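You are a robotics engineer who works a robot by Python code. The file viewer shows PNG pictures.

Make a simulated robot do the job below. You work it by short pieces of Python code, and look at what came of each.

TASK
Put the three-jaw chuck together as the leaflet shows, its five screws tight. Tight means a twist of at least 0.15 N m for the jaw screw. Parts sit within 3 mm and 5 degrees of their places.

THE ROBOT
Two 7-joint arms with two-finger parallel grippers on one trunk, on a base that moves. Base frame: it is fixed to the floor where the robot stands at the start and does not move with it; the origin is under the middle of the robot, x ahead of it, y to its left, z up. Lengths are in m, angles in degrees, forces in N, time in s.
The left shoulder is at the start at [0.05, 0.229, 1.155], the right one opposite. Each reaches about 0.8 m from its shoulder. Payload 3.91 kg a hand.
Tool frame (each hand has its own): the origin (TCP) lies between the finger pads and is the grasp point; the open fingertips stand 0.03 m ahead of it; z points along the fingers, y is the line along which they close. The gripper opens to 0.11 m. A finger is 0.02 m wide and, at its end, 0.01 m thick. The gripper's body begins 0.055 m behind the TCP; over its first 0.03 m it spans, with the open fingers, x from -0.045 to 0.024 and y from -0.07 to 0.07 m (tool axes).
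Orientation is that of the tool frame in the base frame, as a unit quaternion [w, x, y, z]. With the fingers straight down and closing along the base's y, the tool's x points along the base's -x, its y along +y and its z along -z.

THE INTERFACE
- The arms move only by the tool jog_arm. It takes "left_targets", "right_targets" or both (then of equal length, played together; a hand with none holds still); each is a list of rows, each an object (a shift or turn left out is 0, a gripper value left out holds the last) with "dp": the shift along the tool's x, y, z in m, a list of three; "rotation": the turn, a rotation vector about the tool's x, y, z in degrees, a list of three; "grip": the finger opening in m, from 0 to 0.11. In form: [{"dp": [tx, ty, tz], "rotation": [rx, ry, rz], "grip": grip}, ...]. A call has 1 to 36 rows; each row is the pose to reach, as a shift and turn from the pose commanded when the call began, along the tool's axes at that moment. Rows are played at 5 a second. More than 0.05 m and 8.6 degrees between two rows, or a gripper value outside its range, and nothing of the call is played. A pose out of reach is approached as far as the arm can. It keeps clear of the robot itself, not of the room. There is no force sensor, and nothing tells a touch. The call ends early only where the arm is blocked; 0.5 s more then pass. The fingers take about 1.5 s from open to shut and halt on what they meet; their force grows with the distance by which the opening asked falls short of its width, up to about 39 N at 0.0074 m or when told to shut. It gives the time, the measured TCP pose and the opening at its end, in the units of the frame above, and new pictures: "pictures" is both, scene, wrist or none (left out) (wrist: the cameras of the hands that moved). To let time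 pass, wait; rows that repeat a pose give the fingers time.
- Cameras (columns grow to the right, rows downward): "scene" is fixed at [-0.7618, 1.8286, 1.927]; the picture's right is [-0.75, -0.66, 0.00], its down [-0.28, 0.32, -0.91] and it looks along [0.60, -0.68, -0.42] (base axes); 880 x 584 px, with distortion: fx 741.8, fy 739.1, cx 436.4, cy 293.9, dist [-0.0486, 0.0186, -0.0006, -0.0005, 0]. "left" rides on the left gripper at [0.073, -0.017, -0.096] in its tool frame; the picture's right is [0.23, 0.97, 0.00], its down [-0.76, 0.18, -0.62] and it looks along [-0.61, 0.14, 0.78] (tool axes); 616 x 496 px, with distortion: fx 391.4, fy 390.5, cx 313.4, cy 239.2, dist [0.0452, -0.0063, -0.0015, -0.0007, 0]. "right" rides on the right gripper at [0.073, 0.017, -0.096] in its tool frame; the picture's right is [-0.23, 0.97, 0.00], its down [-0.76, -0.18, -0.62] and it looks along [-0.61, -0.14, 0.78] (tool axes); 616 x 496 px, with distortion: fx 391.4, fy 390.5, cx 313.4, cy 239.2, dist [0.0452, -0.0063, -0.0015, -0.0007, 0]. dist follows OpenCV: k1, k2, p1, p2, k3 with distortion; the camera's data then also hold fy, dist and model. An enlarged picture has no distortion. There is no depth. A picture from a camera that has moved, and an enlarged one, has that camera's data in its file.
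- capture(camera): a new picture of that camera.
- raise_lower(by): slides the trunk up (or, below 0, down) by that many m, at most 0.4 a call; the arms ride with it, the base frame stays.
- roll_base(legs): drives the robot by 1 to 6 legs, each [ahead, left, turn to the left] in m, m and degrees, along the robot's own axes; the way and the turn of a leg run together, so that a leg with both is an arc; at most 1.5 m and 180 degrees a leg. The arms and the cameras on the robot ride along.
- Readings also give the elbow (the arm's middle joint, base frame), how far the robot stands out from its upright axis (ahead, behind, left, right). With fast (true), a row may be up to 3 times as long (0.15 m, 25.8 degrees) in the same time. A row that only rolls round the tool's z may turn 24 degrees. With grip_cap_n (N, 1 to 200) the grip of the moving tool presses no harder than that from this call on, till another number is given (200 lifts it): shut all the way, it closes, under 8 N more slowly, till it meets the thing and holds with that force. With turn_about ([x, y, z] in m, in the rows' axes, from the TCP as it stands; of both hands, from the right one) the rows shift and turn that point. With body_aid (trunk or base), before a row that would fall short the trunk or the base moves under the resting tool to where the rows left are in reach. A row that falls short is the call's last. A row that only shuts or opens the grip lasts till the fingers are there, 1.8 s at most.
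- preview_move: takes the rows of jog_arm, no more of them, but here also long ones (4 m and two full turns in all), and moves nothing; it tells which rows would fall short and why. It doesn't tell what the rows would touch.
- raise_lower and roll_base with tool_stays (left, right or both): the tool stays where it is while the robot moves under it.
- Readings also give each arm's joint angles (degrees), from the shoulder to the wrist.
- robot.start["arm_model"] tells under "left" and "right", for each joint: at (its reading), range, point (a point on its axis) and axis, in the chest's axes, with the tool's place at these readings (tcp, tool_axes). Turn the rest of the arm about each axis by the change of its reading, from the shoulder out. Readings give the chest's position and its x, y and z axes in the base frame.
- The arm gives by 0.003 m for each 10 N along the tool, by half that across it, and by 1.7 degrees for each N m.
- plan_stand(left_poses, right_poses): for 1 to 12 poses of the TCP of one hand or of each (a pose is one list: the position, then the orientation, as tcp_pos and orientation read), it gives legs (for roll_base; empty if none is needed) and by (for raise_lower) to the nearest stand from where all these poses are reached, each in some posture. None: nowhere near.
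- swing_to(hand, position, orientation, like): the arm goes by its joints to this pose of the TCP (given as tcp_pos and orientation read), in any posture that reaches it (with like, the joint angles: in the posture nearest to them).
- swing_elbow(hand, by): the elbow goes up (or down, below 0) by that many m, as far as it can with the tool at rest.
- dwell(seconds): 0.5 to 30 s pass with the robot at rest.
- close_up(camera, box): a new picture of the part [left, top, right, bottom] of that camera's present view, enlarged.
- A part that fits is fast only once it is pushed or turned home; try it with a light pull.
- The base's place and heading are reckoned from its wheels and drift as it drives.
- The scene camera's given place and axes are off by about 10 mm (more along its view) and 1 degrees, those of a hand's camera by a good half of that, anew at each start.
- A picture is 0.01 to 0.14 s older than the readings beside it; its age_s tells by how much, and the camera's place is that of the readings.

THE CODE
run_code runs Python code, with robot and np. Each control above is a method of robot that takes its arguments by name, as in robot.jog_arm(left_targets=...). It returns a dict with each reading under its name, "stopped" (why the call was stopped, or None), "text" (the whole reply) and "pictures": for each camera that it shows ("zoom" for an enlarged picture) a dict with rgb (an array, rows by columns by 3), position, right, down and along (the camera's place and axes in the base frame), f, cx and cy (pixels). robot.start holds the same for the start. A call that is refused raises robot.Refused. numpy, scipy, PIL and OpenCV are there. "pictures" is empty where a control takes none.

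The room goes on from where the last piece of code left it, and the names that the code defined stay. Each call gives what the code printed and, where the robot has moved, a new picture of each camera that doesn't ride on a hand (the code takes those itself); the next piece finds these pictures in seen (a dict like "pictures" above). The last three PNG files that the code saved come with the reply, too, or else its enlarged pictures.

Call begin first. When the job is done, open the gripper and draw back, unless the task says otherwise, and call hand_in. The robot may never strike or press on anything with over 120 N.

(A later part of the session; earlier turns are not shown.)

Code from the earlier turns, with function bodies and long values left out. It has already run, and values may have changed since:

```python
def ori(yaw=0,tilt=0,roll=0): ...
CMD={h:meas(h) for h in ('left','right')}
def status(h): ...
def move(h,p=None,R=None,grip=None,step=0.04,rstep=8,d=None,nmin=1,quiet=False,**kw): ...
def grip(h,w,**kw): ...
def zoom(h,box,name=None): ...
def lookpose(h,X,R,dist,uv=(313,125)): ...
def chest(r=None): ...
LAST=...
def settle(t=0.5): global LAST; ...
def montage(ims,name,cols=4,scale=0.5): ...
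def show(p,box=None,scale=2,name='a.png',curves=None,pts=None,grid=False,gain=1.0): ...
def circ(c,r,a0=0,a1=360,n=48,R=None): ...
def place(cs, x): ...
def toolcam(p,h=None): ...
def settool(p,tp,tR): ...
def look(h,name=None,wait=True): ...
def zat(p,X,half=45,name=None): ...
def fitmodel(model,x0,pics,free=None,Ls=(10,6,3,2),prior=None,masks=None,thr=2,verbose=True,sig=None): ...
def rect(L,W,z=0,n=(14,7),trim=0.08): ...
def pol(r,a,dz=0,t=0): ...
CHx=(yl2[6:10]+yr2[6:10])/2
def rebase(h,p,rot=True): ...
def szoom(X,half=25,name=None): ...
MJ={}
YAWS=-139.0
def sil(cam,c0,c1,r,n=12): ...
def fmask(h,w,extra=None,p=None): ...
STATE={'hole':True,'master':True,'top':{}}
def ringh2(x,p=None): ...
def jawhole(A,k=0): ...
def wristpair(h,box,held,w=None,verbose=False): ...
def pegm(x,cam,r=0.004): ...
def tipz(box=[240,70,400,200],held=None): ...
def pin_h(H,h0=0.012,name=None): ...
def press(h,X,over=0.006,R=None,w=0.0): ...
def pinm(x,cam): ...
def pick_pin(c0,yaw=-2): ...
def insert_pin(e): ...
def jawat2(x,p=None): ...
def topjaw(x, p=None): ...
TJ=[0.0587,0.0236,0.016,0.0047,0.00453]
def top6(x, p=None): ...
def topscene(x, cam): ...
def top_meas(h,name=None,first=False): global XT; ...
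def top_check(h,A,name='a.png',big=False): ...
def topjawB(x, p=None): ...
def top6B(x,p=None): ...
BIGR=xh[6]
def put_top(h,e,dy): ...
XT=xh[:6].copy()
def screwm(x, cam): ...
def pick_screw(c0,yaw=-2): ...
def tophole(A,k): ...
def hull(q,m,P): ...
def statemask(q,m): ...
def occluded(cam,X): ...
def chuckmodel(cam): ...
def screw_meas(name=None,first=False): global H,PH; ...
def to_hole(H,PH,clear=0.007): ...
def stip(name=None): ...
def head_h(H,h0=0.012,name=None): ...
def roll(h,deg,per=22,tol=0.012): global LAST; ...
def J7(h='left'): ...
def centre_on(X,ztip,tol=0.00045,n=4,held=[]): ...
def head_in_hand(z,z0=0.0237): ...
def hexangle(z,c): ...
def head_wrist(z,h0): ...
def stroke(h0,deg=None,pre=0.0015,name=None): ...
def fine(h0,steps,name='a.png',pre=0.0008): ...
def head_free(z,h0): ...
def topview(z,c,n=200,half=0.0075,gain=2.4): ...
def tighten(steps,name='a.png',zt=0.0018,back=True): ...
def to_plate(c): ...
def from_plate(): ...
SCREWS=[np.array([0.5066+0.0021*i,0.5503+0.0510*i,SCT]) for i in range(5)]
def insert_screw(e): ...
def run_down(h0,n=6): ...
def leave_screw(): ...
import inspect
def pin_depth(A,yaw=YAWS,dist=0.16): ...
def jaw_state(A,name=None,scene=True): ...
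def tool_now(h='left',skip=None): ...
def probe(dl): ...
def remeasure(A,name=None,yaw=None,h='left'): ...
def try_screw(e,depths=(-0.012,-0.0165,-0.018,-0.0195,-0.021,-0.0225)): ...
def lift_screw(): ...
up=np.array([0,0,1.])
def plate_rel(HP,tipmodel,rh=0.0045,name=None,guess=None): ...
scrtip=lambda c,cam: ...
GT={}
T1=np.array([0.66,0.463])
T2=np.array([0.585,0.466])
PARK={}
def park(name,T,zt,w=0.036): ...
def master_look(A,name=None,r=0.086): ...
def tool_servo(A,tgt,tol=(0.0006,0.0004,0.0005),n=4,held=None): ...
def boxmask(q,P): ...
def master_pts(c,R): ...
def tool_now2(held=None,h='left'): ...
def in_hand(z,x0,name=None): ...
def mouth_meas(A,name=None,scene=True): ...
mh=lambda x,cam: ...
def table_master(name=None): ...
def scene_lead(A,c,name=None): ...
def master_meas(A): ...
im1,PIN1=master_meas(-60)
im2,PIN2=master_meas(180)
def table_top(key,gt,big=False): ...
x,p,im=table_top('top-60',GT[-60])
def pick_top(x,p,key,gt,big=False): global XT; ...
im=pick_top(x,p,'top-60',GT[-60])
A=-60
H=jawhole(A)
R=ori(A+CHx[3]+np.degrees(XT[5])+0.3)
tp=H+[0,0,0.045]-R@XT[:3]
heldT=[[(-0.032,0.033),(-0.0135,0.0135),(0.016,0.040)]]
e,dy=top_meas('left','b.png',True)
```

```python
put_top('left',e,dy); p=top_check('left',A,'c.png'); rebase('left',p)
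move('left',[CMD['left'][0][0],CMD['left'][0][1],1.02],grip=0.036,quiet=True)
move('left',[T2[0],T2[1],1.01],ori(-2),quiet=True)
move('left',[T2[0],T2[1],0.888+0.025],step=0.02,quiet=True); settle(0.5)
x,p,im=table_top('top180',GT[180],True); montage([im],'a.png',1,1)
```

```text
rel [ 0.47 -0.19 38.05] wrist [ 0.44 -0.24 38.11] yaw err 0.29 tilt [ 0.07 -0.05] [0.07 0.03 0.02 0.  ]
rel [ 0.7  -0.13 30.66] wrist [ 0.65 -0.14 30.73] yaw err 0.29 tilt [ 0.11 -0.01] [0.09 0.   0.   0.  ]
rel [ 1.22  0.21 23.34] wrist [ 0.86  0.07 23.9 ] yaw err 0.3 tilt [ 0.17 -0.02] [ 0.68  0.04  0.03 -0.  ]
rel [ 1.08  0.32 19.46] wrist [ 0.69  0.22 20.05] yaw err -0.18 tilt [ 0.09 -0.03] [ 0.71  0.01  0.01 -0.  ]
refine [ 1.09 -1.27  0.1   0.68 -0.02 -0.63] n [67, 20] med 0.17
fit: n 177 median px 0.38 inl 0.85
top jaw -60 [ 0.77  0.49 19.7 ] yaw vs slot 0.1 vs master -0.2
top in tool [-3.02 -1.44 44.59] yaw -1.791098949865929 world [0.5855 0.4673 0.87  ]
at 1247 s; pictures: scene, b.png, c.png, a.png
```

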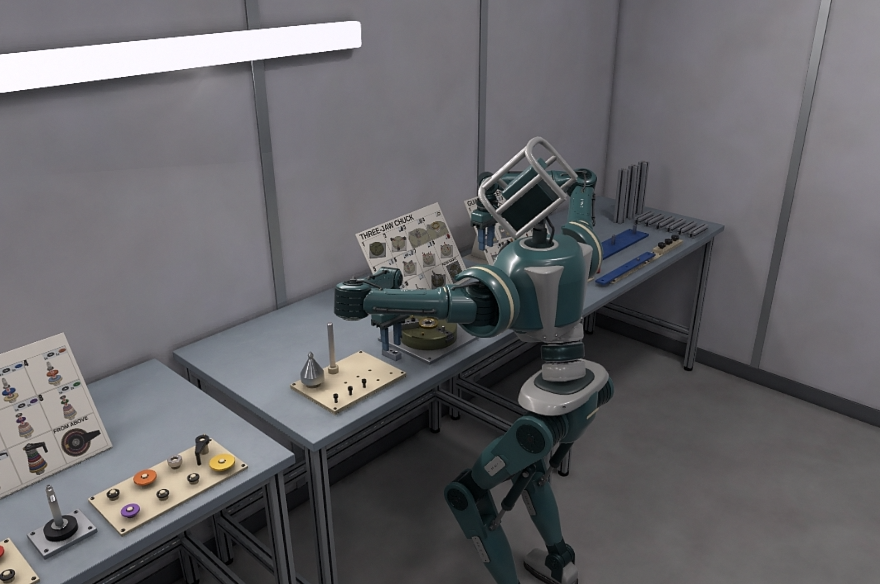

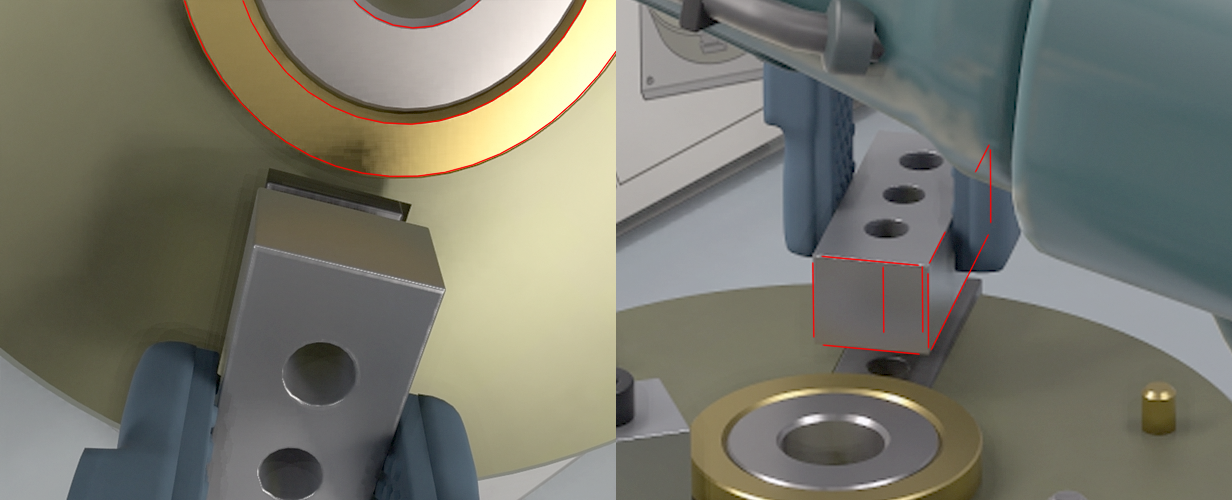

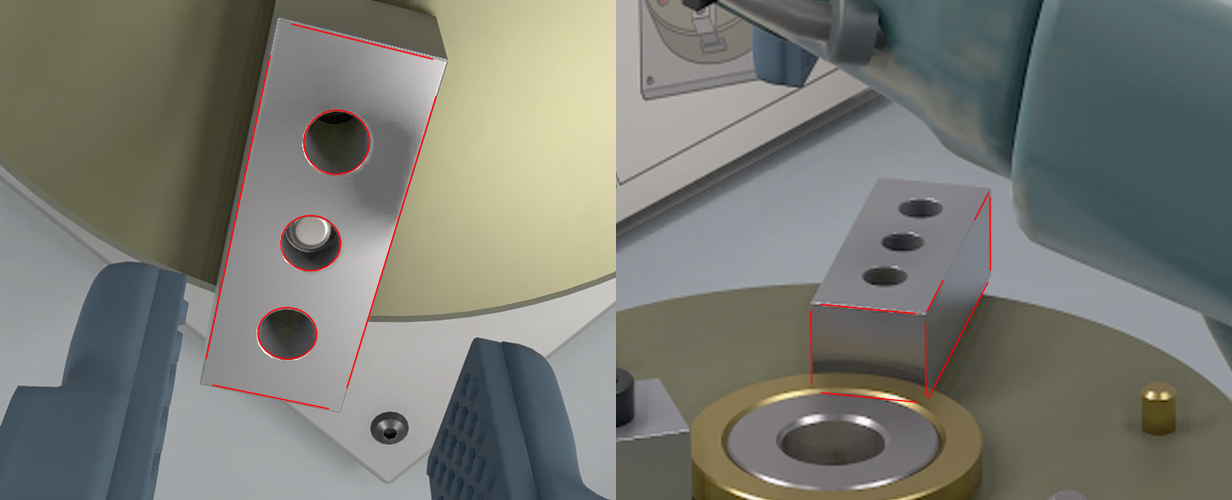

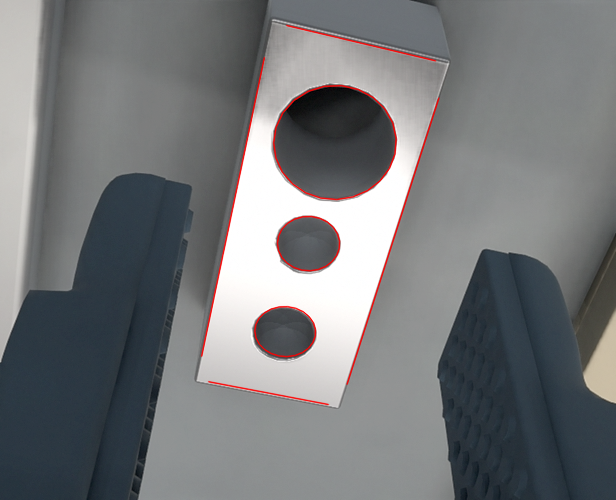

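```python
im=pick_top(x,p,'top180',GT[180],True)
A=180; SGN=1; H=jawhole(A); H[:2]=0.5*(H[:2]+PIN2[:2])
move('left',[T2[0],T2[1],1.02],quiet=True)
R=ori(A+CHx[3]-360+np.degrees(XT[5]))
tp=H+[0,0,0.045]-R@XT[:3]
move('left',[0.54,0.39,1.02],ori(-90),quiet=True)
move('left',[tp[0],tp[1],1.02],R,quiet=True); move('left',tp,R,step=0.012)
montage([im],'a.png',1,1)
e,dy=top_meas('left','b.png',True)
```

```text
top in tool [ 1.04  0.81 15.  ] yaw -1.7426561988783378 world [0.5865 0.4669 0.87  ]
0.0236
XT [ 1.74 -0.31 14.01] -0.4673755608168451
left t=1259 p=[0.5063 0.3189 0.9612] err_mm=[ 0.1 -0.9  0.1] rot_err=[ 0.01  0.23 -0.03] grip=0.0236 J=[94.6, 25.1, -93.3, 123.3, 93.0, -86.6, -85.1]
refine [-1.41 -0.56 -0.36 -0.13 -0.46  0.19] n [75, 42] med 0.14
fit: n 72 median px 0.23 inl 0.9
rel [ 2.59  0.9  43.31] wrist [ 1.37  1.44 45.03] yaw err 0.01 tilt [0.01 0.21] [ 2.1   0.    0.81 -0.  ]
at 1259 s; pictures: scene, a.png, b.png
```

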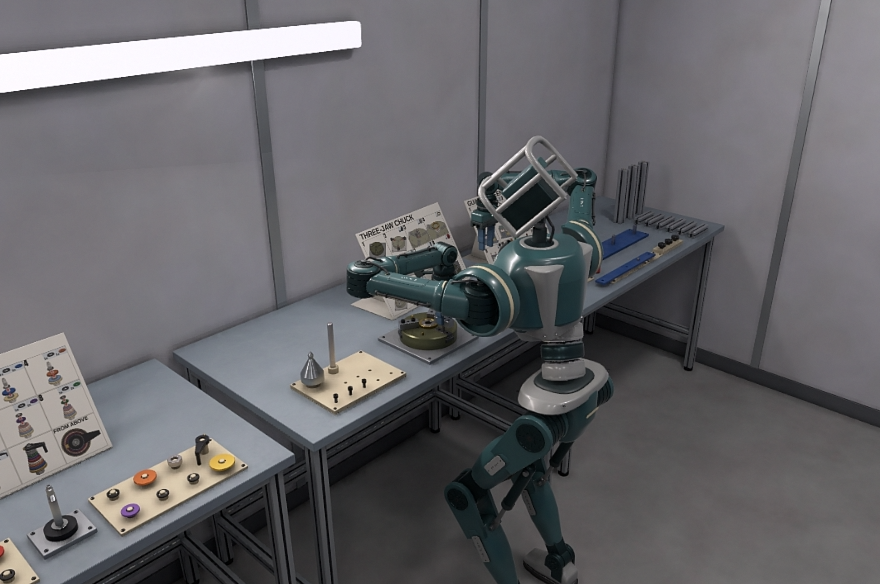

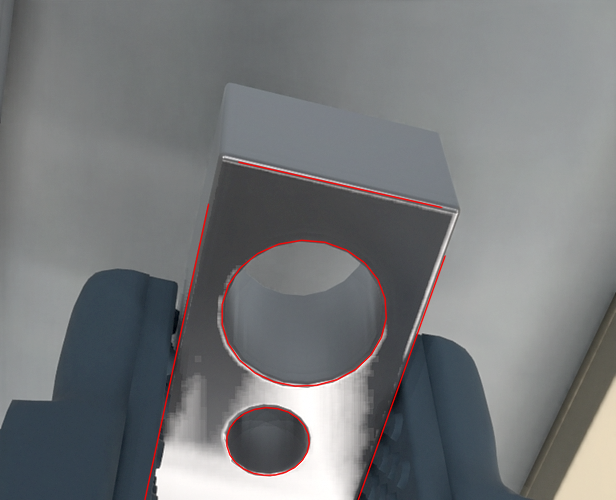

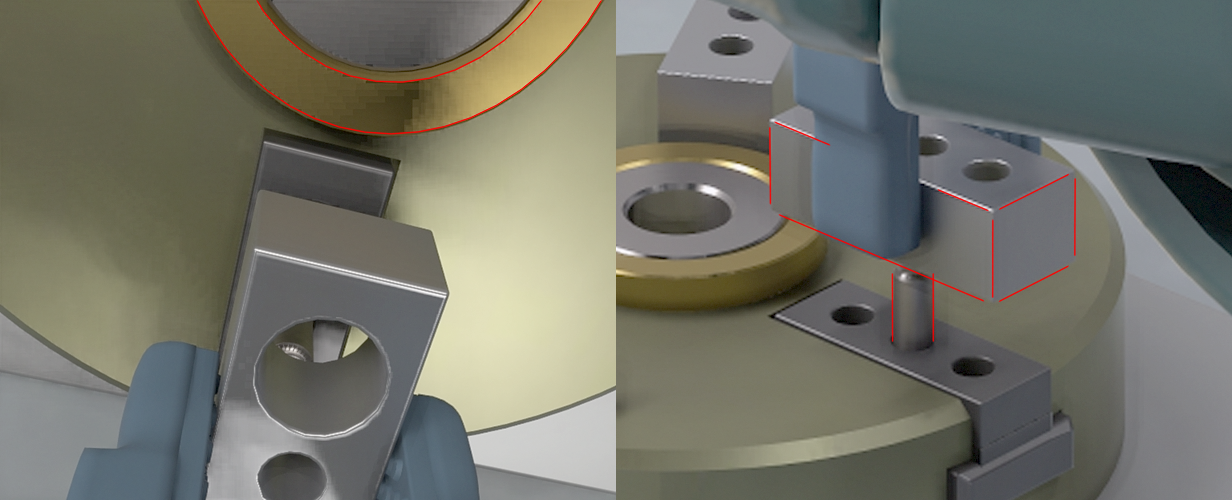

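```python
XT[:3]+=[-0.0012,0.0002,0.0017]
put_top('left',e,dy); p=top_check('left',A,'c.png',True); rebase('left',p)
```

```text
rel [-0.82 -0.07 38.28] wrist [-0.93  0.68 38.41] yaw err 0.02 tilt [-0.03  0.14] [ 0.15  0.    0.76 -0.  ]
rel [ 0.57 -0.05 37.72] wrist [ 0.46  0.59 37.84] yaw err -0.02 tilt [-0.02  0.17] [ 0.14  0.    0.67 -0.  ]
rel [-0.32  0.9  31.58] wrist [-0.28  1.24 31.5 ] yaw err -0.01 tilt [-0.02  0.17] [-0.09  0.    0.32 -0.  ]
rel [-0.08 -0.27 22.81] wrist [-0.19  0.37 22.95] yaw err 0.03 tilt [-0.09  0.14] [ 0.16  0.    0.66 -0.  ]
rel [-0.3   0.17 20.7 ] wrist [-0.22  0.37 20.58] yaw err 0.02 tilt [-0.04  0.04] [-0.15  0.01  0.18 -0.01]
refine [-1.06 -0.94  0.52 -0.1  -0.53  0.14] n [73, 17] med 0.19
fit: n 180 median px 0.5 inl 0.73
top jaw 180 [-0.37  0.34 20.44] yaw vs slot -0.06 vs master -0.08
at 1269 s; pictures: scene, b.png, c.png
```

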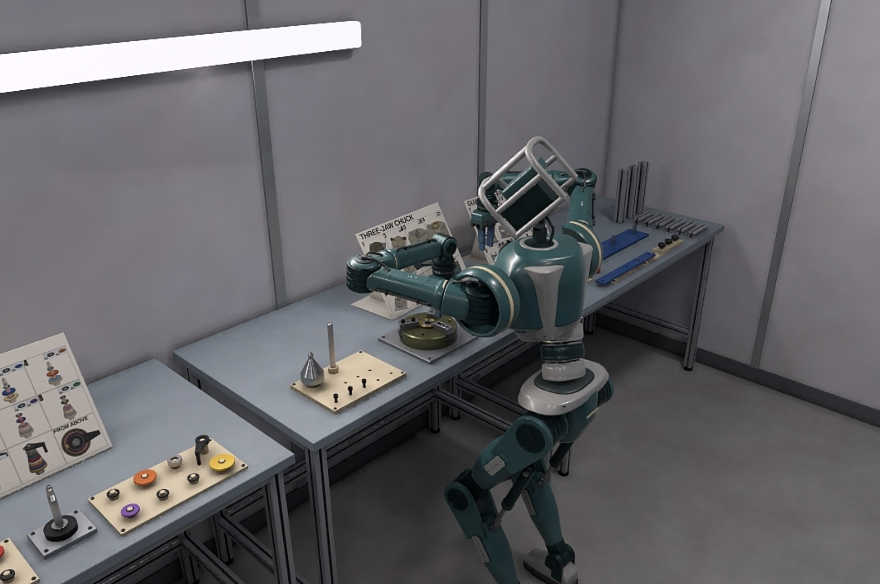

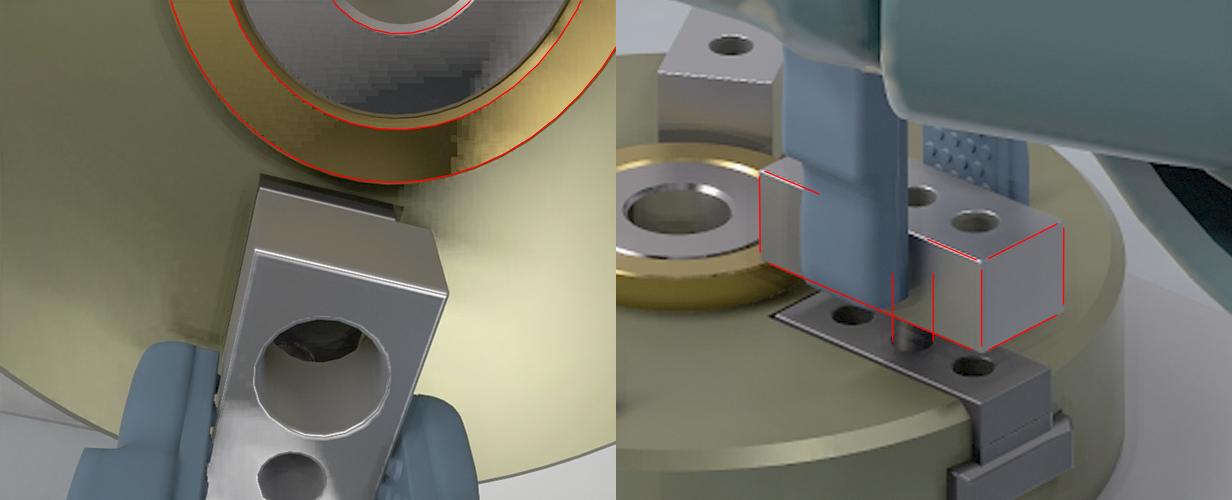

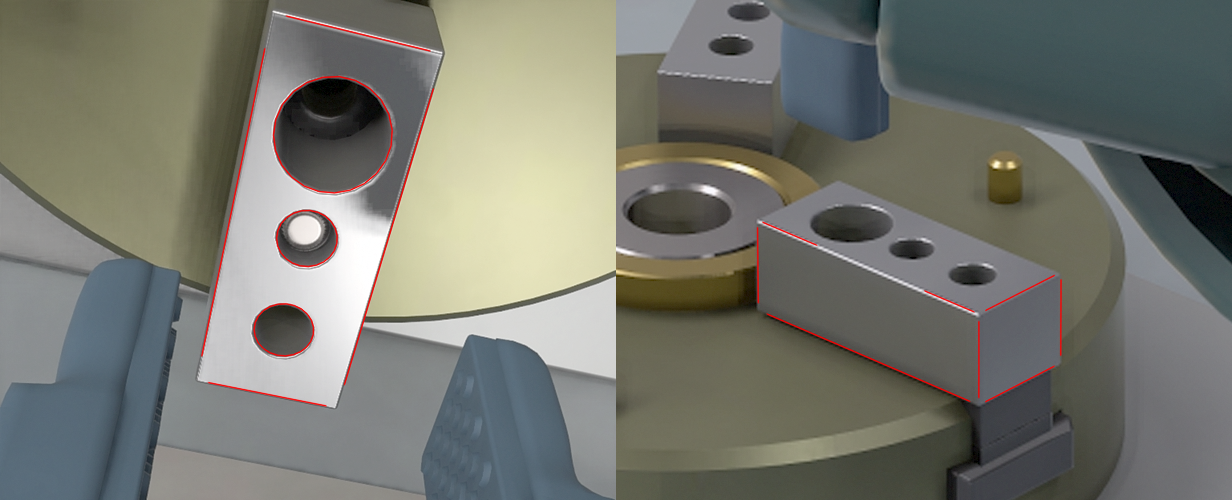

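```python
move('left',d=[0,0,0.015],quiet=True)
remeasure(180); remeasure(-60)
move('left',d=[0,0,0.03],quiet=True); move('left',[0.58,0.36,1.02],ori(-90),quiet=True)
to_plate(SCREWS[2]); p,zsc=pick_screw(SCREWS[2]); print(LAST['left_grip_width'])
from_plate()
A,K=-60,-1; H=tophole(A,K); PH=np.array([0.0012,0.0,0.053]); to_hole(H,PH,0.009); e=screw_meas('b.png',True)
```

```text
jaw 180 r,t,z [63.27  0.39 21.07] yaw vs slot 0.18 shift [-0.   -0.13  0.03]
jaw -60 r,t,z [64.67  0.37 20.89] yaw vs slot 0.17 shift [-0.05 -0.16  0.59]
screw [0.5112 0.6506 0.885 ]
screw [0.5117 0.6501 0.885 ]
left t=1285 p=[0.5116 0.6516 0.9083] err_mm=[-0.1  1.5  0.3] rot_err=[ 0.12  0.34 -0.06] grip=0.0115 J=[96.6, 88.7, -106.7, 125.6, 84.2, -82.1, 34.9]
0.0114
left t=1295 p=[0.5931 0.275  0.984 ] err_mm=[-0.7  1.1 -0.4] rot_err=[ 0.47  0.05 -0.14] grip=0.0114 J=[96.0, 15.6, -90.9, 99.9, 95.8, -90.2, -55.2]
refine [ 0.29 -0.89 -0.55  0.16  0.75  0.79] n [256, 65] med 0.24
fit: n 53 median px 0.25 inl 0.92
PH [ 0.5326 -1.0458 53.8672]
fit: n 65 median px 0.3 inl 0.78
rel [-1.78 -0.12  7.52] by wrist [-0.59 -0.47  8.38] hole [-0.16  0.12  0.  ] rot [0.41 0.13 0.01]
at 1296 s; pictures: scene, a.png, b.png
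```

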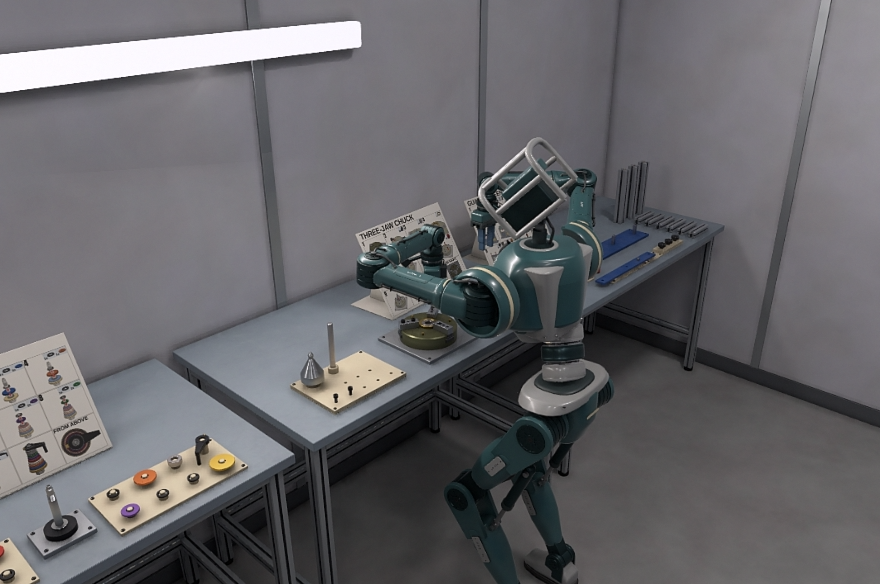

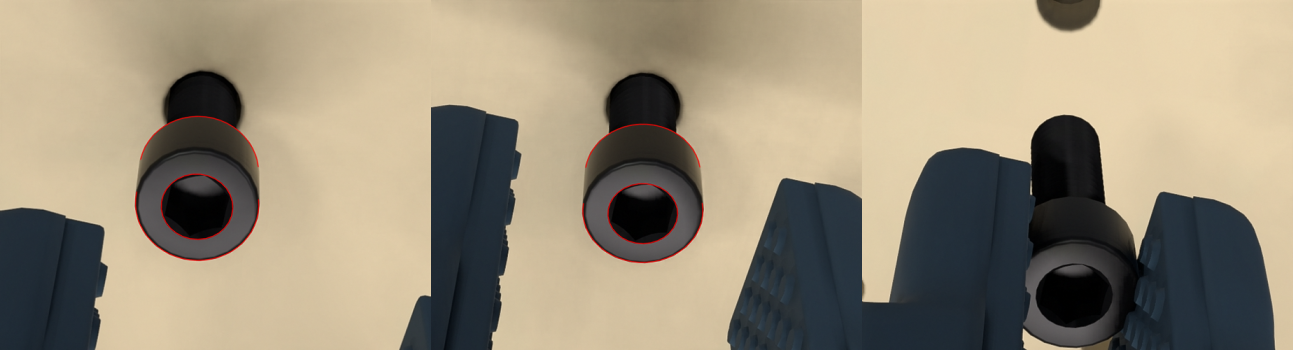

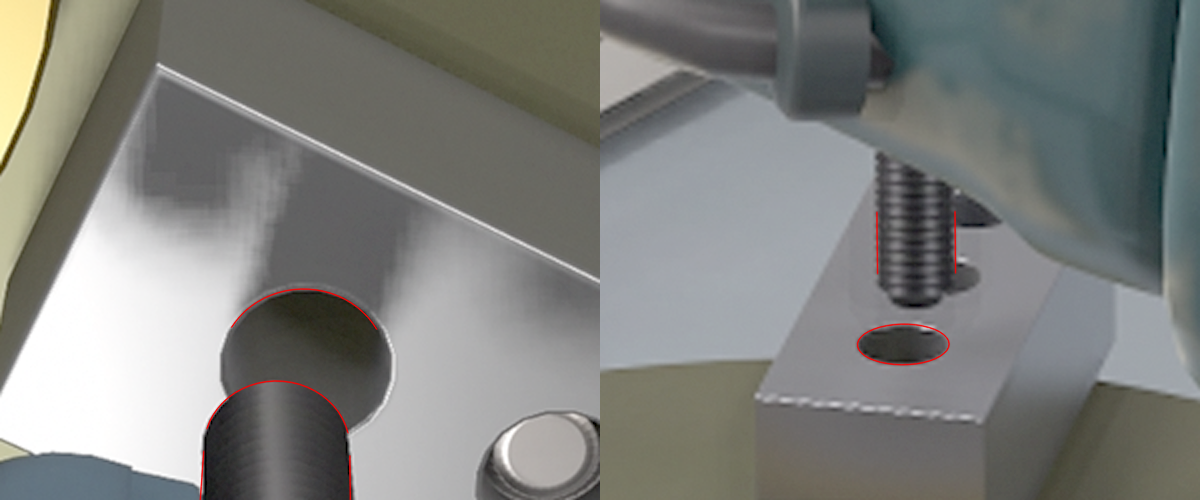

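```python
t=try_screw(e,(-0.012,-0.0165,-0.018,-0.0195,-0.021))
```

```text
rel [0.46 0.42 4.36] by wrist [0.39 0.47 4.35] hole [0. 0. 0.] rot [ 0.5   0.13 -0.02]
rel [0.48 0.39 4.5 ] by wrist [0.4  0.42 4.47] hole [0. 0. 0.] rot [ 0.49  0.12 -0.02]
rel [-0.28 -0.2   4.56] by wrist [-0.39 -0.24  4.39] hole [0. 0. 0.] rot [ 0.4   0.15 -0.  ]
tip [ 0.11  0.03 -5.21] err [ 0.12 -0.2  -0.78] [ 0.45  0.16 -0.  ]
-0.012 tip [  0.35  -0.   -12.24] err [ 0.42 -0.25 -1.02] [ 0.49  0.15 -0.01]
-0.0165 tip [ -0.26  -0.27 -16.43] err [-0.03 -0.47 -0.71] [ 0.44  0.14 -0.  ]
-0.018 tip [ -0.53   0.06 -17.95] err [-0.41 -0.29 -0.73] [ 0.46  0.16 -0.03]
-0.0195 tip [ -0.27  -0.09 -18.67] err [-0.55 -0.31  0.05] [ 0.35  0.02 -0.02]
-0.021 tip [ -0.36  -0.   -18.88] err [-0.74 -0.32  1.35] [ 0.4   0.06 -0.04]
at 1307 s; pictures: scene, 2916_zoom.png, 2920_zoom.png, 2924_zoom.png
```

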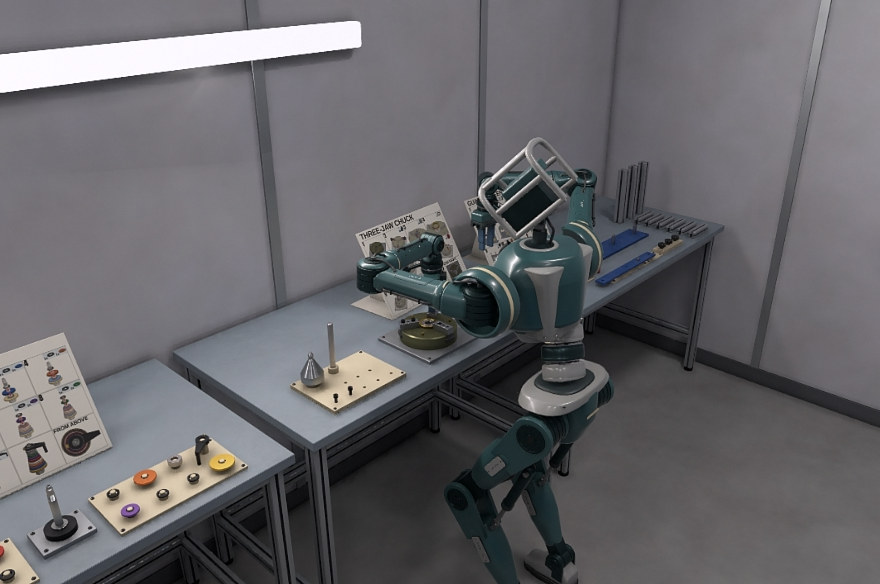

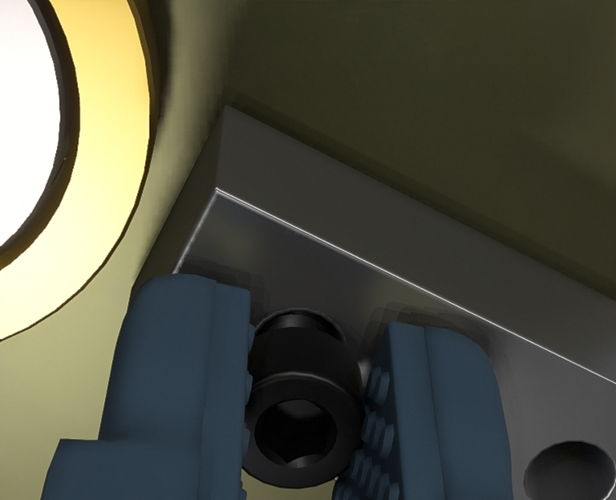

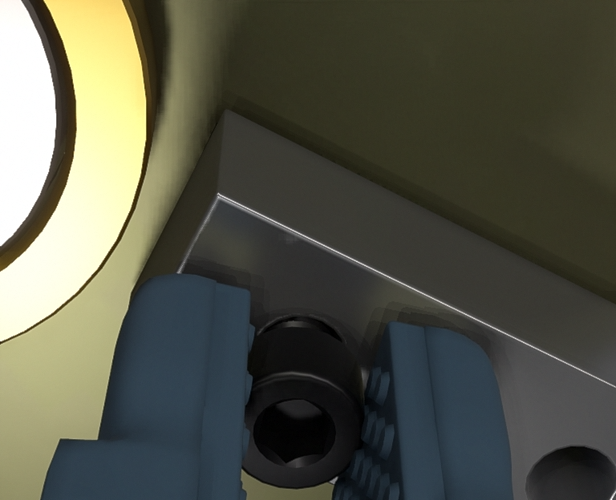

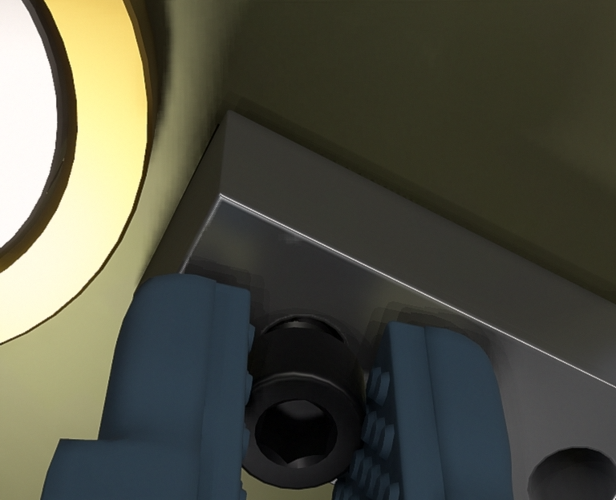

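```python
def release_screw():
    move('left',d=[0,0,0.0015],quiet=True,tol=0.012)
    grip('left',0.018,quiet=True); STATE['screws'].append((A,K))
    move('left',d=[0,0,0.025],step=0.012,quiet=True)
release_screw()
r=robot.swing_elbow(hand='left',by=0.05); LAST=r; print(r['stopped'],status('left'))
hh,a=head_h(H,0.0128,'a.png'); print(hh*1000)
```

```text
None left t=1310 p=[0.5947 0.2738 0.9829] err_mm=[-0.5  0.2  0.4] rot_err=[ 0.32  0.12 -0.14] grip=0.0188 J=[106.0, 14.3, -102.1, 99.3, 104.4, -80.2, -57.4]
[-0.0937 -0.0583 13.3953]
at 1310 s; pictures: scene, a.png
```

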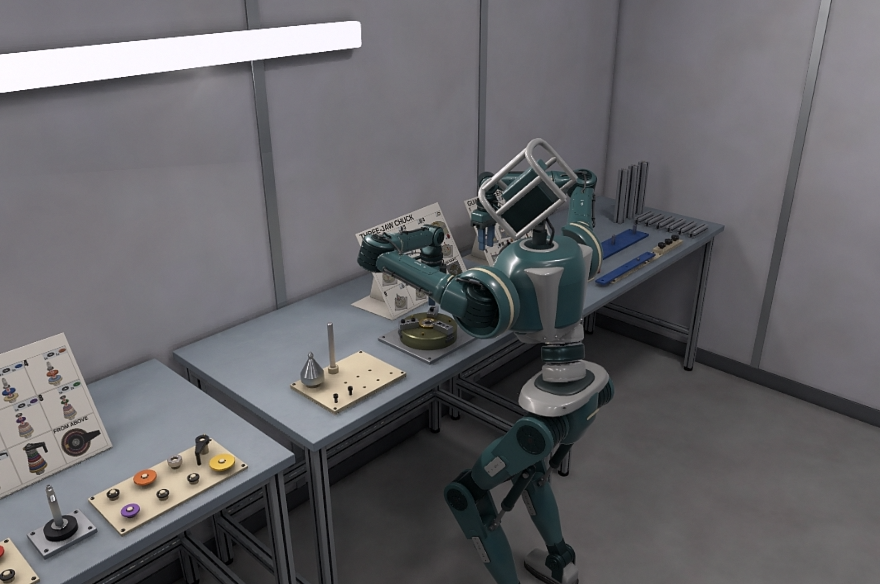

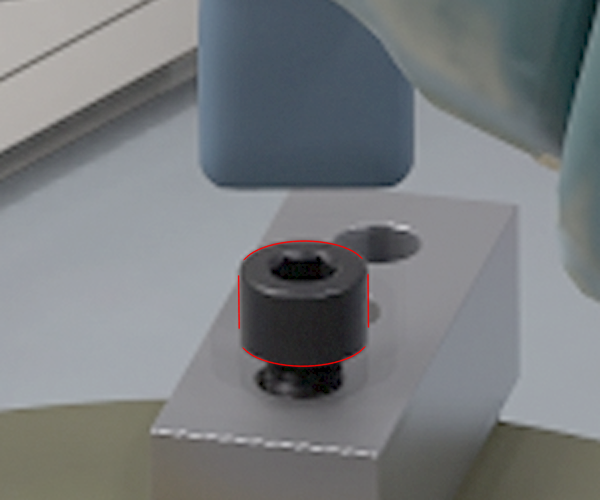

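```python
run_down(0.0129); b=leave_screw(); montage([b],'a.png',1,1)
```

```text
centred [-0.2  -0.38 -0.17] steps 1 rot [0.08 0.16 0.  ]
centred [-0.02 -0.19 -0.2 ] steps 1 rot [0.06 0.18 0.  ]
  stroke 0: h0 12.9 turned 302 dz -0.93 twist -0.03->-0.03 w 0.0122
centred [ 0.56 -0.81  0.02] steps 3 rot [-0.02 -0.12  0.27]
  stroke 1: h0 11.9 turned 301 dz -1.21 twist 0.09->0.49 w 0.0122
centred [-0.02 -0.54  0.1 ] steps 0 rot [ 0.19 -0.01  0.15]
  stroke 2: h0 10.8 turned 301 dz -1.10 twist 0.02->0.21 w 0.012
centred [ 0.33 -0.24 -0.24] steps 2 rot [-0.04  0.05  0.2 ]
  stroke 3: h0 9.8 turned 301 dz -0.90 twist 0.04->-0.02 w 0.012
centred [-0.02  0.45  0.21] steps 2 rot [ 0.2  -0.01  0.19]
  stroke 4: h0 8.8 turned 302 dz -1.19 twist 0.15->0.45 w 0.0115
centred [ 0.2  -0.73  0.18] steps 3 rot [0.04 0.08 0.36]
  stroke 5: h0 7.9 turned 150 dz 0.72 twist 0.34->0.06 w 0.0107
head [-0.61 -0.02  8.64]
at 1385 s; pictures: scene, a.png
```

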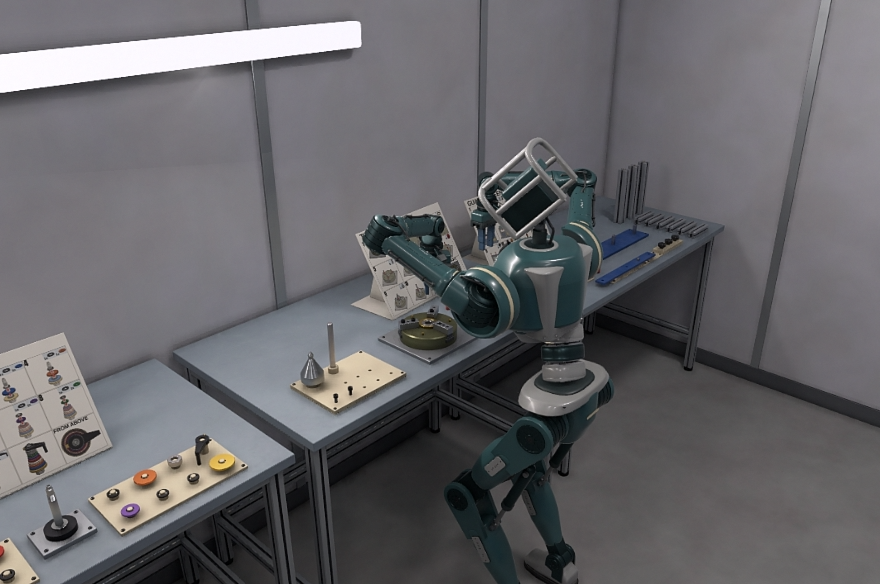

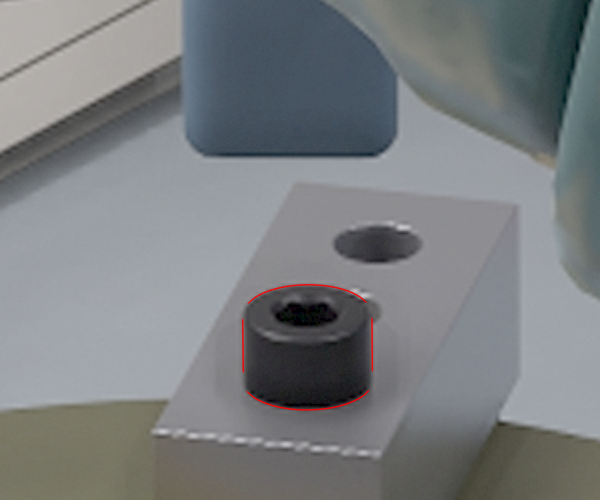

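```python
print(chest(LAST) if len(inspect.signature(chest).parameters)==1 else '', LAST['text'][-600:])
move('left',[0.59,0.28,1.01],ori(-100),quiet=True)
remeasure(-60)
move('left',d=[0,0,0.03],quiet=True); move('left',[0.58,0.36,1.02],ori(-90),quiet=True)
to_plate(SCREWS[3]); print(status('left')); p,zsc=pick_screw(SCREWS[3]); print(LAST['left_grip_width'])
```

```text
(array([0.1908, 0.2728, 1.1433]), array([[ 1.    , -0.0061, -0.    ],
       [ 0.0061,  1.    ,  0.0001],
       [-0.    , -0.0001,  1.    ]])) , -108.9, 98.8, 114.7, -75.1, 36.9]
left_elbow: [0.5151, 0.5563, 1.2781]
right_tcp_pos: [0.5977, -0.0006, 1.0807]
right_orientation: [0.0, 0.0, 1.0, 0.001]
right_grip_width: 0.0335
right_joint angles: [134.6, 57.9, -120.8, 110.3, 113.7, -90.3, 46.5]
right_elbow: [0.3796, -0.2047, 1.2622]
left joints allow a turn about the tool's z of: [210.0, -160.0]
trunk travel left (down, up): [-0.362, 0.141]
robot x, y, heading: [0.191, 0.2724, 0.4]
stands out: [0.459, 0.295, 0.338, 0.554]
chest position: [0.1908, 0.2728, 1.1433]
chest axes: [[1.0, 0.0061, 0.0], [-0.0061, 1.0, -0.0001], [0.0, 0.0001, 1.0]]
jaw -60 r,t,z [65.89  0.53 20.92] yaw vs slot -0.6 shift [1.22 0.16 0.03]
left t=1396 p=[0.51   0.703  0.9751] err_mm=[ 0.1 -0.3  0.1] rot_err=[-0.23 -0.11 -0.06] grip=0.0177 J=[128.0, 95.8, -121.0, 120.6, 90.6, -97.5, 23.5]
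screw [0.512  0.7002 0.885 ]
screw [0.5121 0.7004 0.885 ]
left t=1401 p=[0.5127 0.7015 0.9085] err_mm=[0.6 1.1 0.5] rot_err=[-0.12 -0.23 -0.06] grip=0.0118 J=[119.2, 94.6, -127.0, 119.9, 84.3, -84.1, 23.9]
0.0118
at 1404 s; pictures: scene, a.png
```

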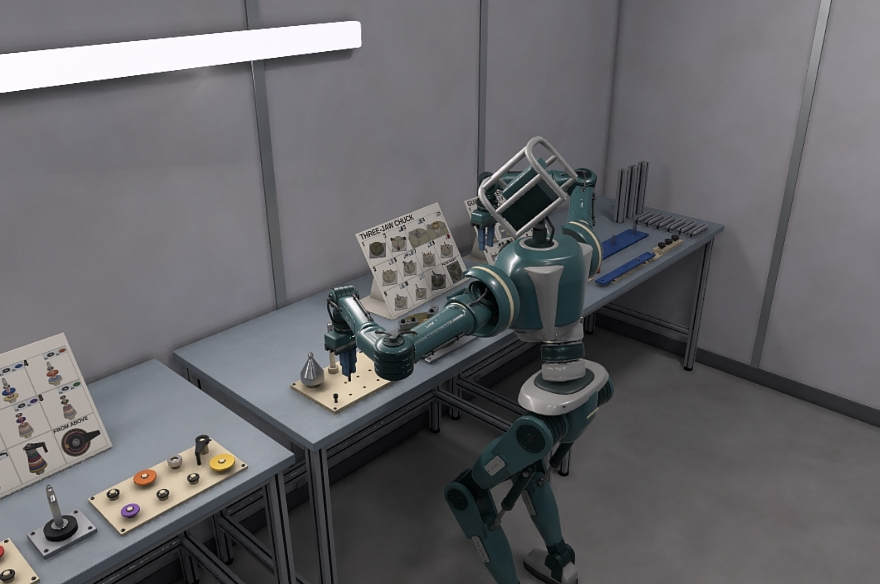

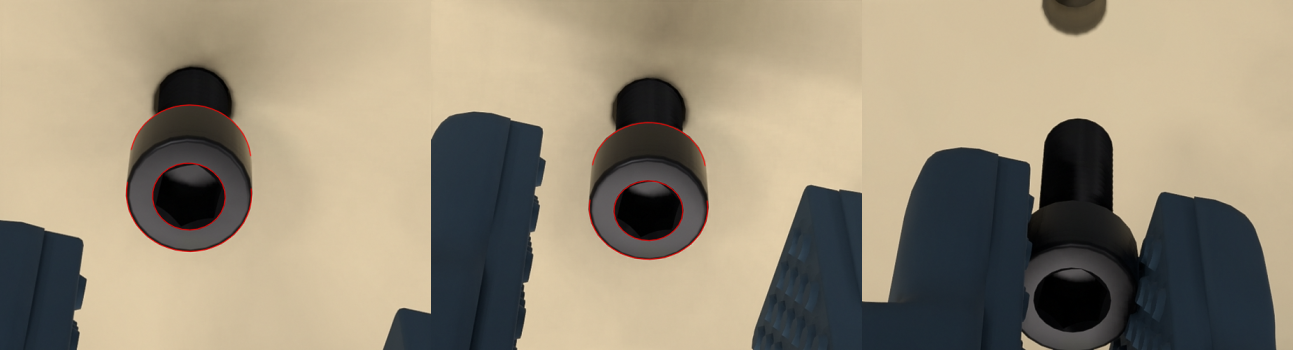

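```python
from_plate()
A,K=-60,1; H=tophole(A,K); PH=np.array([0.001,0.0,0.0535]); to_hole(H,PH,0.009); e=screw_meas('b.png',True)
```

```text
left t=1412 p=[0.6102 0.245  0.9843] err_mm=[ 0.8  0.3 -0.6] rot_err=[-0.17 -0.19  0.11] grip=0.0118 J=[101.8, 9.7, -97.9, 92.3, 101.3, -83.5, -58.0]
refine [-0.31 -1.34  0.45  0.8   0.33  0.47] n [212, 42] med 0.25
fit: n 60 median px 0.2 inl 0.97
PH [ 1.0352  0.2017 52.569 ]
fit: n 66 median px 0.4 inl 0.89
rel [ 0.66 -1.35 10.12] by wrist [ 0.5  -1.23  9.19] hole [-0.05 -0.04  0.  ] rot [-0.18 -0.19  0.21]
at 1412 s; pictures: scene, b.png
```

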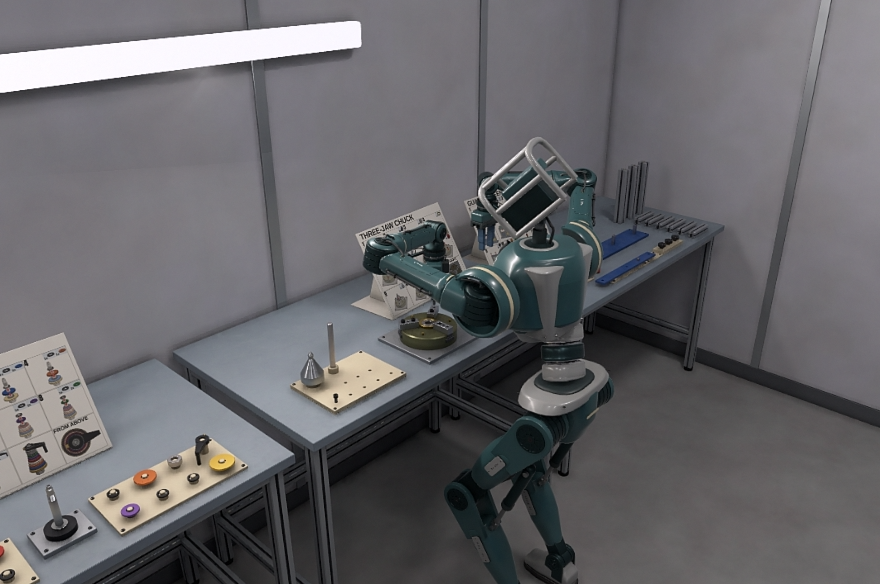

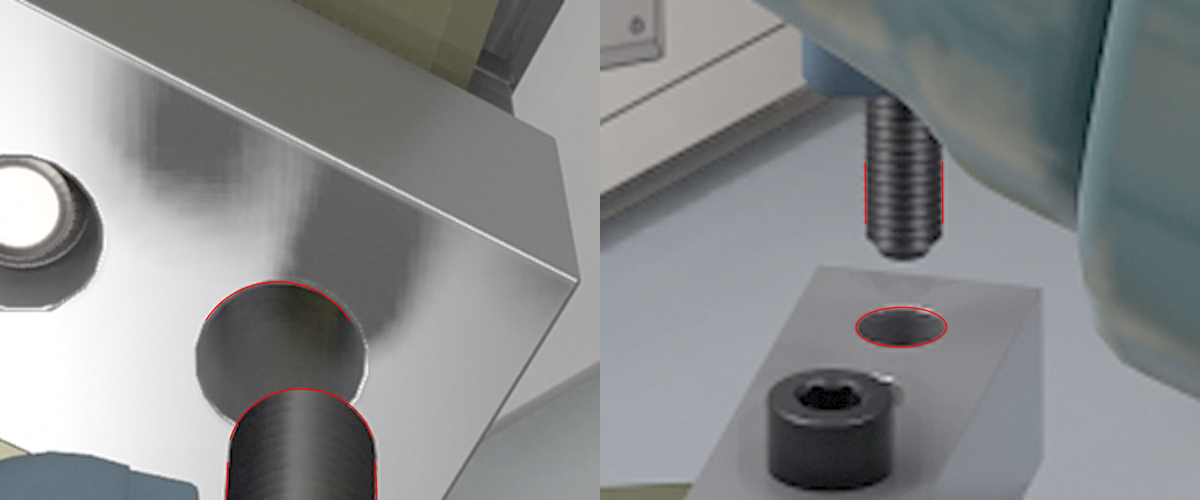

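```python
t=try_screw(e,(-0.012,-0.0165,-0.0185,-0.021)); assert -0.0197<t[2]<-0.0172
release_screw(); hh,a=head_h(H,0.0128); print(hh*1000)
run_down(0.0129); b=leave_screw(); montage([a,b],'a.png',2,1)
```

```text
rel [0.11 0.15 4.35] by wrist [0.13 0.15 4.4 ] hole [0. 0. 0.] rot [-0.15 -0.2   0.18]
tip [ 0.59  0.55 -5.31] err [ 0.92 -0.51 -0.27] [-0.14 -0.19  0.2 ]
-0.012 tip [  0.79  -0.98 -11.91] err [ 1.41 -1.74 -0.18] [-0.17 -0.2   0.17]
-0.0165 tip [  0.42   0.06 -16.54] err [ 1.46 -1.22 -0.32] [-0.14 -0.18  0.17]
-0.0185 tip [  0.38   0.03 -18.02] err [ 1.72 -1.38  0.2 ] [ 0.04 -0.08  0.21]
-0.021 tip [  0.37  -0.32 -18.76] err [ 1.75 -1.55  1.96] [-0.14 -0.24  0.23]
[-0.0589 -0.0466 12.8127]
centred [-0.32  0.12 -0.15] steps 1 rot [-0.04  0.2   0.  ]
centred [-0.21  0.1  -0.65] steps 1 rot [-0.02  0.21 -0.01]
  stroke 0: h0 12.9 turned 305 dz -1.13 twist -0.02->0.00 w 0.012
centred [-0.09  0.48  0.23] steps 1 rot [-0.32  0.04  0.09]
  stroke 1: h0 11.9 turned 305 dz -1.16 twist 0.10->-0.05 w 0.0119
centred [ 0.13  0.49 -0.3 ] steps 2 rot [-0.2  -0.14 -0.11]
  stroke 2: h0 10.8 turned 305 dz -1.02 twist -0.11->-0.04 w 0.012
centred [ 0.08 -0.47  0.21] steps 1 rot [-0.25 -0.02 -0.03]
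  stroke 3: h0 9.8 turned 305 dz -1.07 twist 0.01->0.05 w 0.0112
centred [-0.19 -0.13  0.42] steps 0 rot [-0.13  0.01  0.08]
  stroke 4: h0 8.7 turned 305 dz -0.60 twist 0.07->-0.08 w 0.0119
centred [-0.03  0.24 -0.09] steps 0 rot [-0.23 -0.03  0.25]
  stroke 5: h0 7.9 turned 150 dz -0.41 twist 0.32->0.22 w 0.0117
head [-1.01 -0.02  8.48]
at 1493 s; pictures: scene, a.png
```

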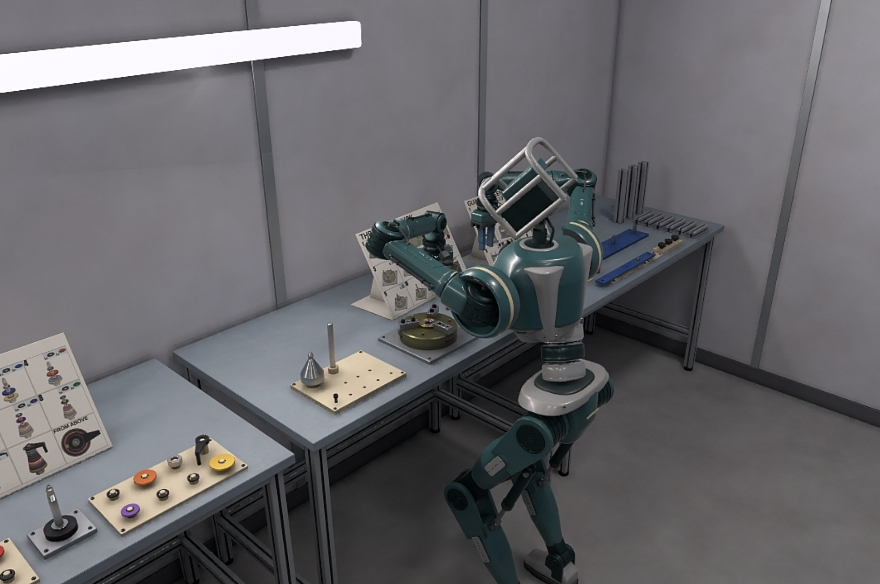

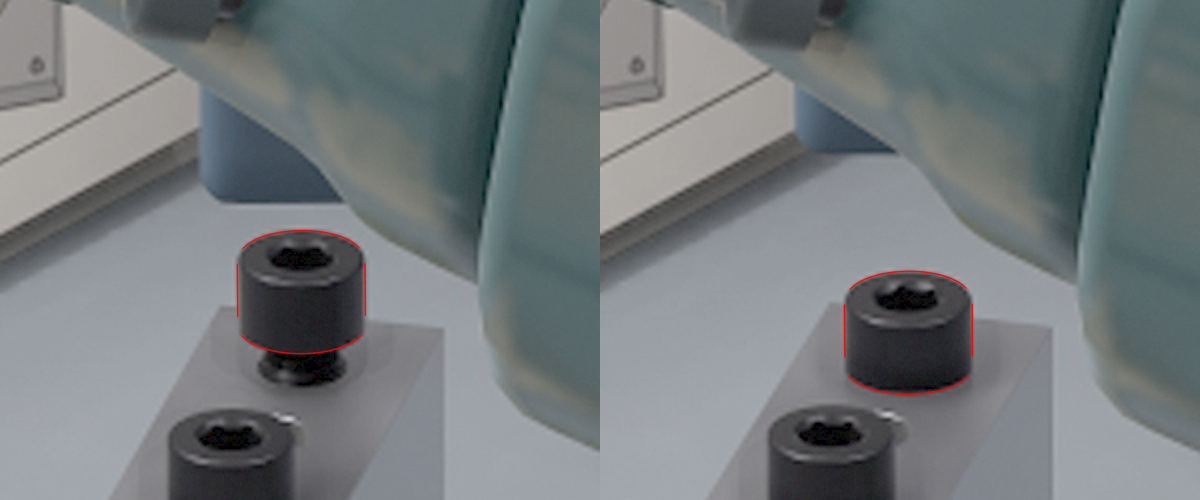

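```python
move('left',[0.60,0.27,1.01],ori(-100),quiet=True)
remeasure(-60); remeasure(180)
move('left',d=[0,0,0.03],quiet=True); move('left',[0.55,0.38,1.02],ori(-90),quiet=True)
to_plate(SCREWS[3]); print(status('left'),LAST['left_elbow'])
move('left',[0.511,0.751,0.975]); print(LAST['left_elbow'])
p,zsc=pick_screw(np.array([0.514,0.751,0.885])); print(LAST['left_grip_width'],LAST['left_elbow'])
```

```text
jaw -60 r,t,z [66.73  0.27 20.79] yaw vs slot -1.95 shift [ 0.83 -0.27 -0.13]
jaw 180 r,t,z [63.28  0.45 21.05] yaw vs slot 0.07 shift [ 0.01  0.06 -0.01]
left t=1506 p=[0.5125 0.7061 0.9744] err_mm=[ 2.6  2.8 -0.6] rot_err=[-0.12 -0.23 -0.18] grip=0.0174 J=[115.8, 95.1, -109.9, 119.9, 91.1, -95.9, 22.7] [0.2317, 0.8133, 1.1333]
left t=1507 p=[0.5148 0.7524 0.9728] err_mm=[ 3.8  1.4 -2.2] rot_err=[-0.12 -0.23 -0.06] grip=0.0174 J=[116.0, 97.2, -109.1, 112.5, 89.8, -97.2, 13.3]
[0.2205, 0.8129, 1.1225]
screw [0.5152 0.7509 0.885 ]
screw [0.5147 0.7507 0.885 ]
left t=1512 p=[0.5146 0.7505 0.9086] err_mm=[-0.1 -0.2  0.6] rot_err=[-0.35 -0.11 -0.06] grip=0.0118 J=[108.6, 97.1, -114.7, 112.6, 85.8, -85.0, 13.7]
0.0118 [0.2205, 0.8136, 1.1264]
at 1514 s; pictures: scene, a.png
```

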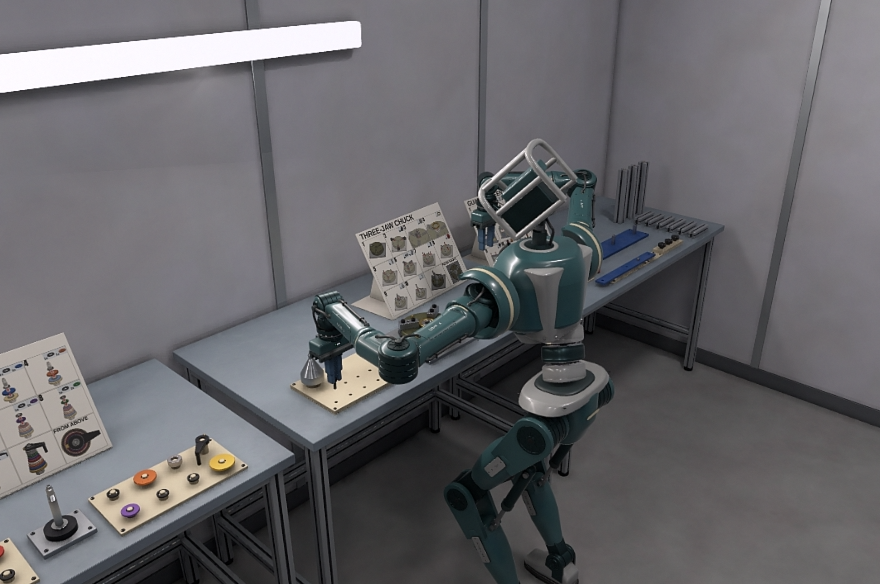

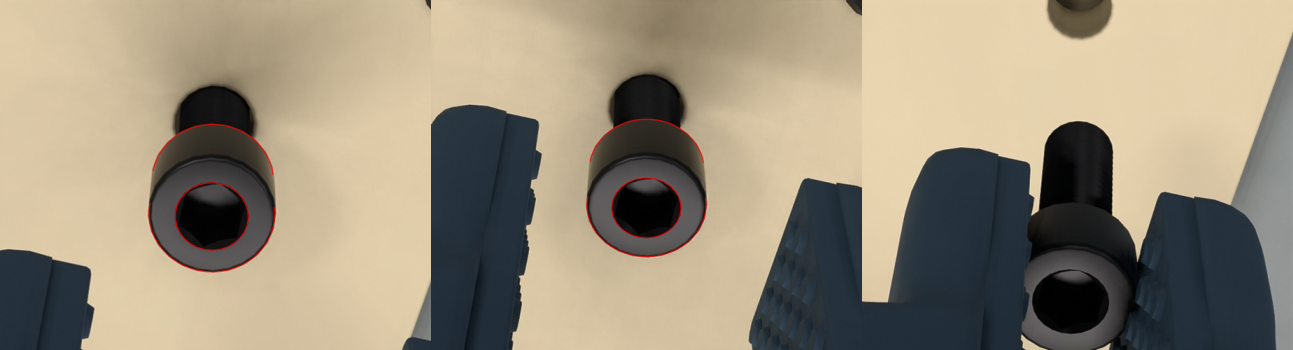

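```python
from_plate()
A,K=180,1; H=tophole(A,K); PH=np.array([0.001,0.0,0.053]); to_hole(H,PH,0.009); e=screw_meas('b.png',True)
```

```text
left t=1522 p=[0.4921 0.32   0.9846] err_mm=[0.4 0.4 0.1] rot_err=[-0.25  0.03 -0.04] grip=0.0118 J=[102.8, 25.0, -94.3, 125.9, 100.1, -83.9, -39.5]
refine [-1.19 -1.04  0.48 -0.22  0.67  1.11] n [157, 62] med 0.25
fit: n 59 median px 0.17 inl 0.95
PH [ 0.4683  0.3677 53.0227]
fit: n 65 median px 0.51 inl 0.72
rel [-1.99 -2.47  9.92] by wrist [-1.83 -1.85  9.94] hole [-0.41  0.42  0.  ] rot [-0.32  0.06  0.05]
at 1523 s; pictures: scene, b.png
```

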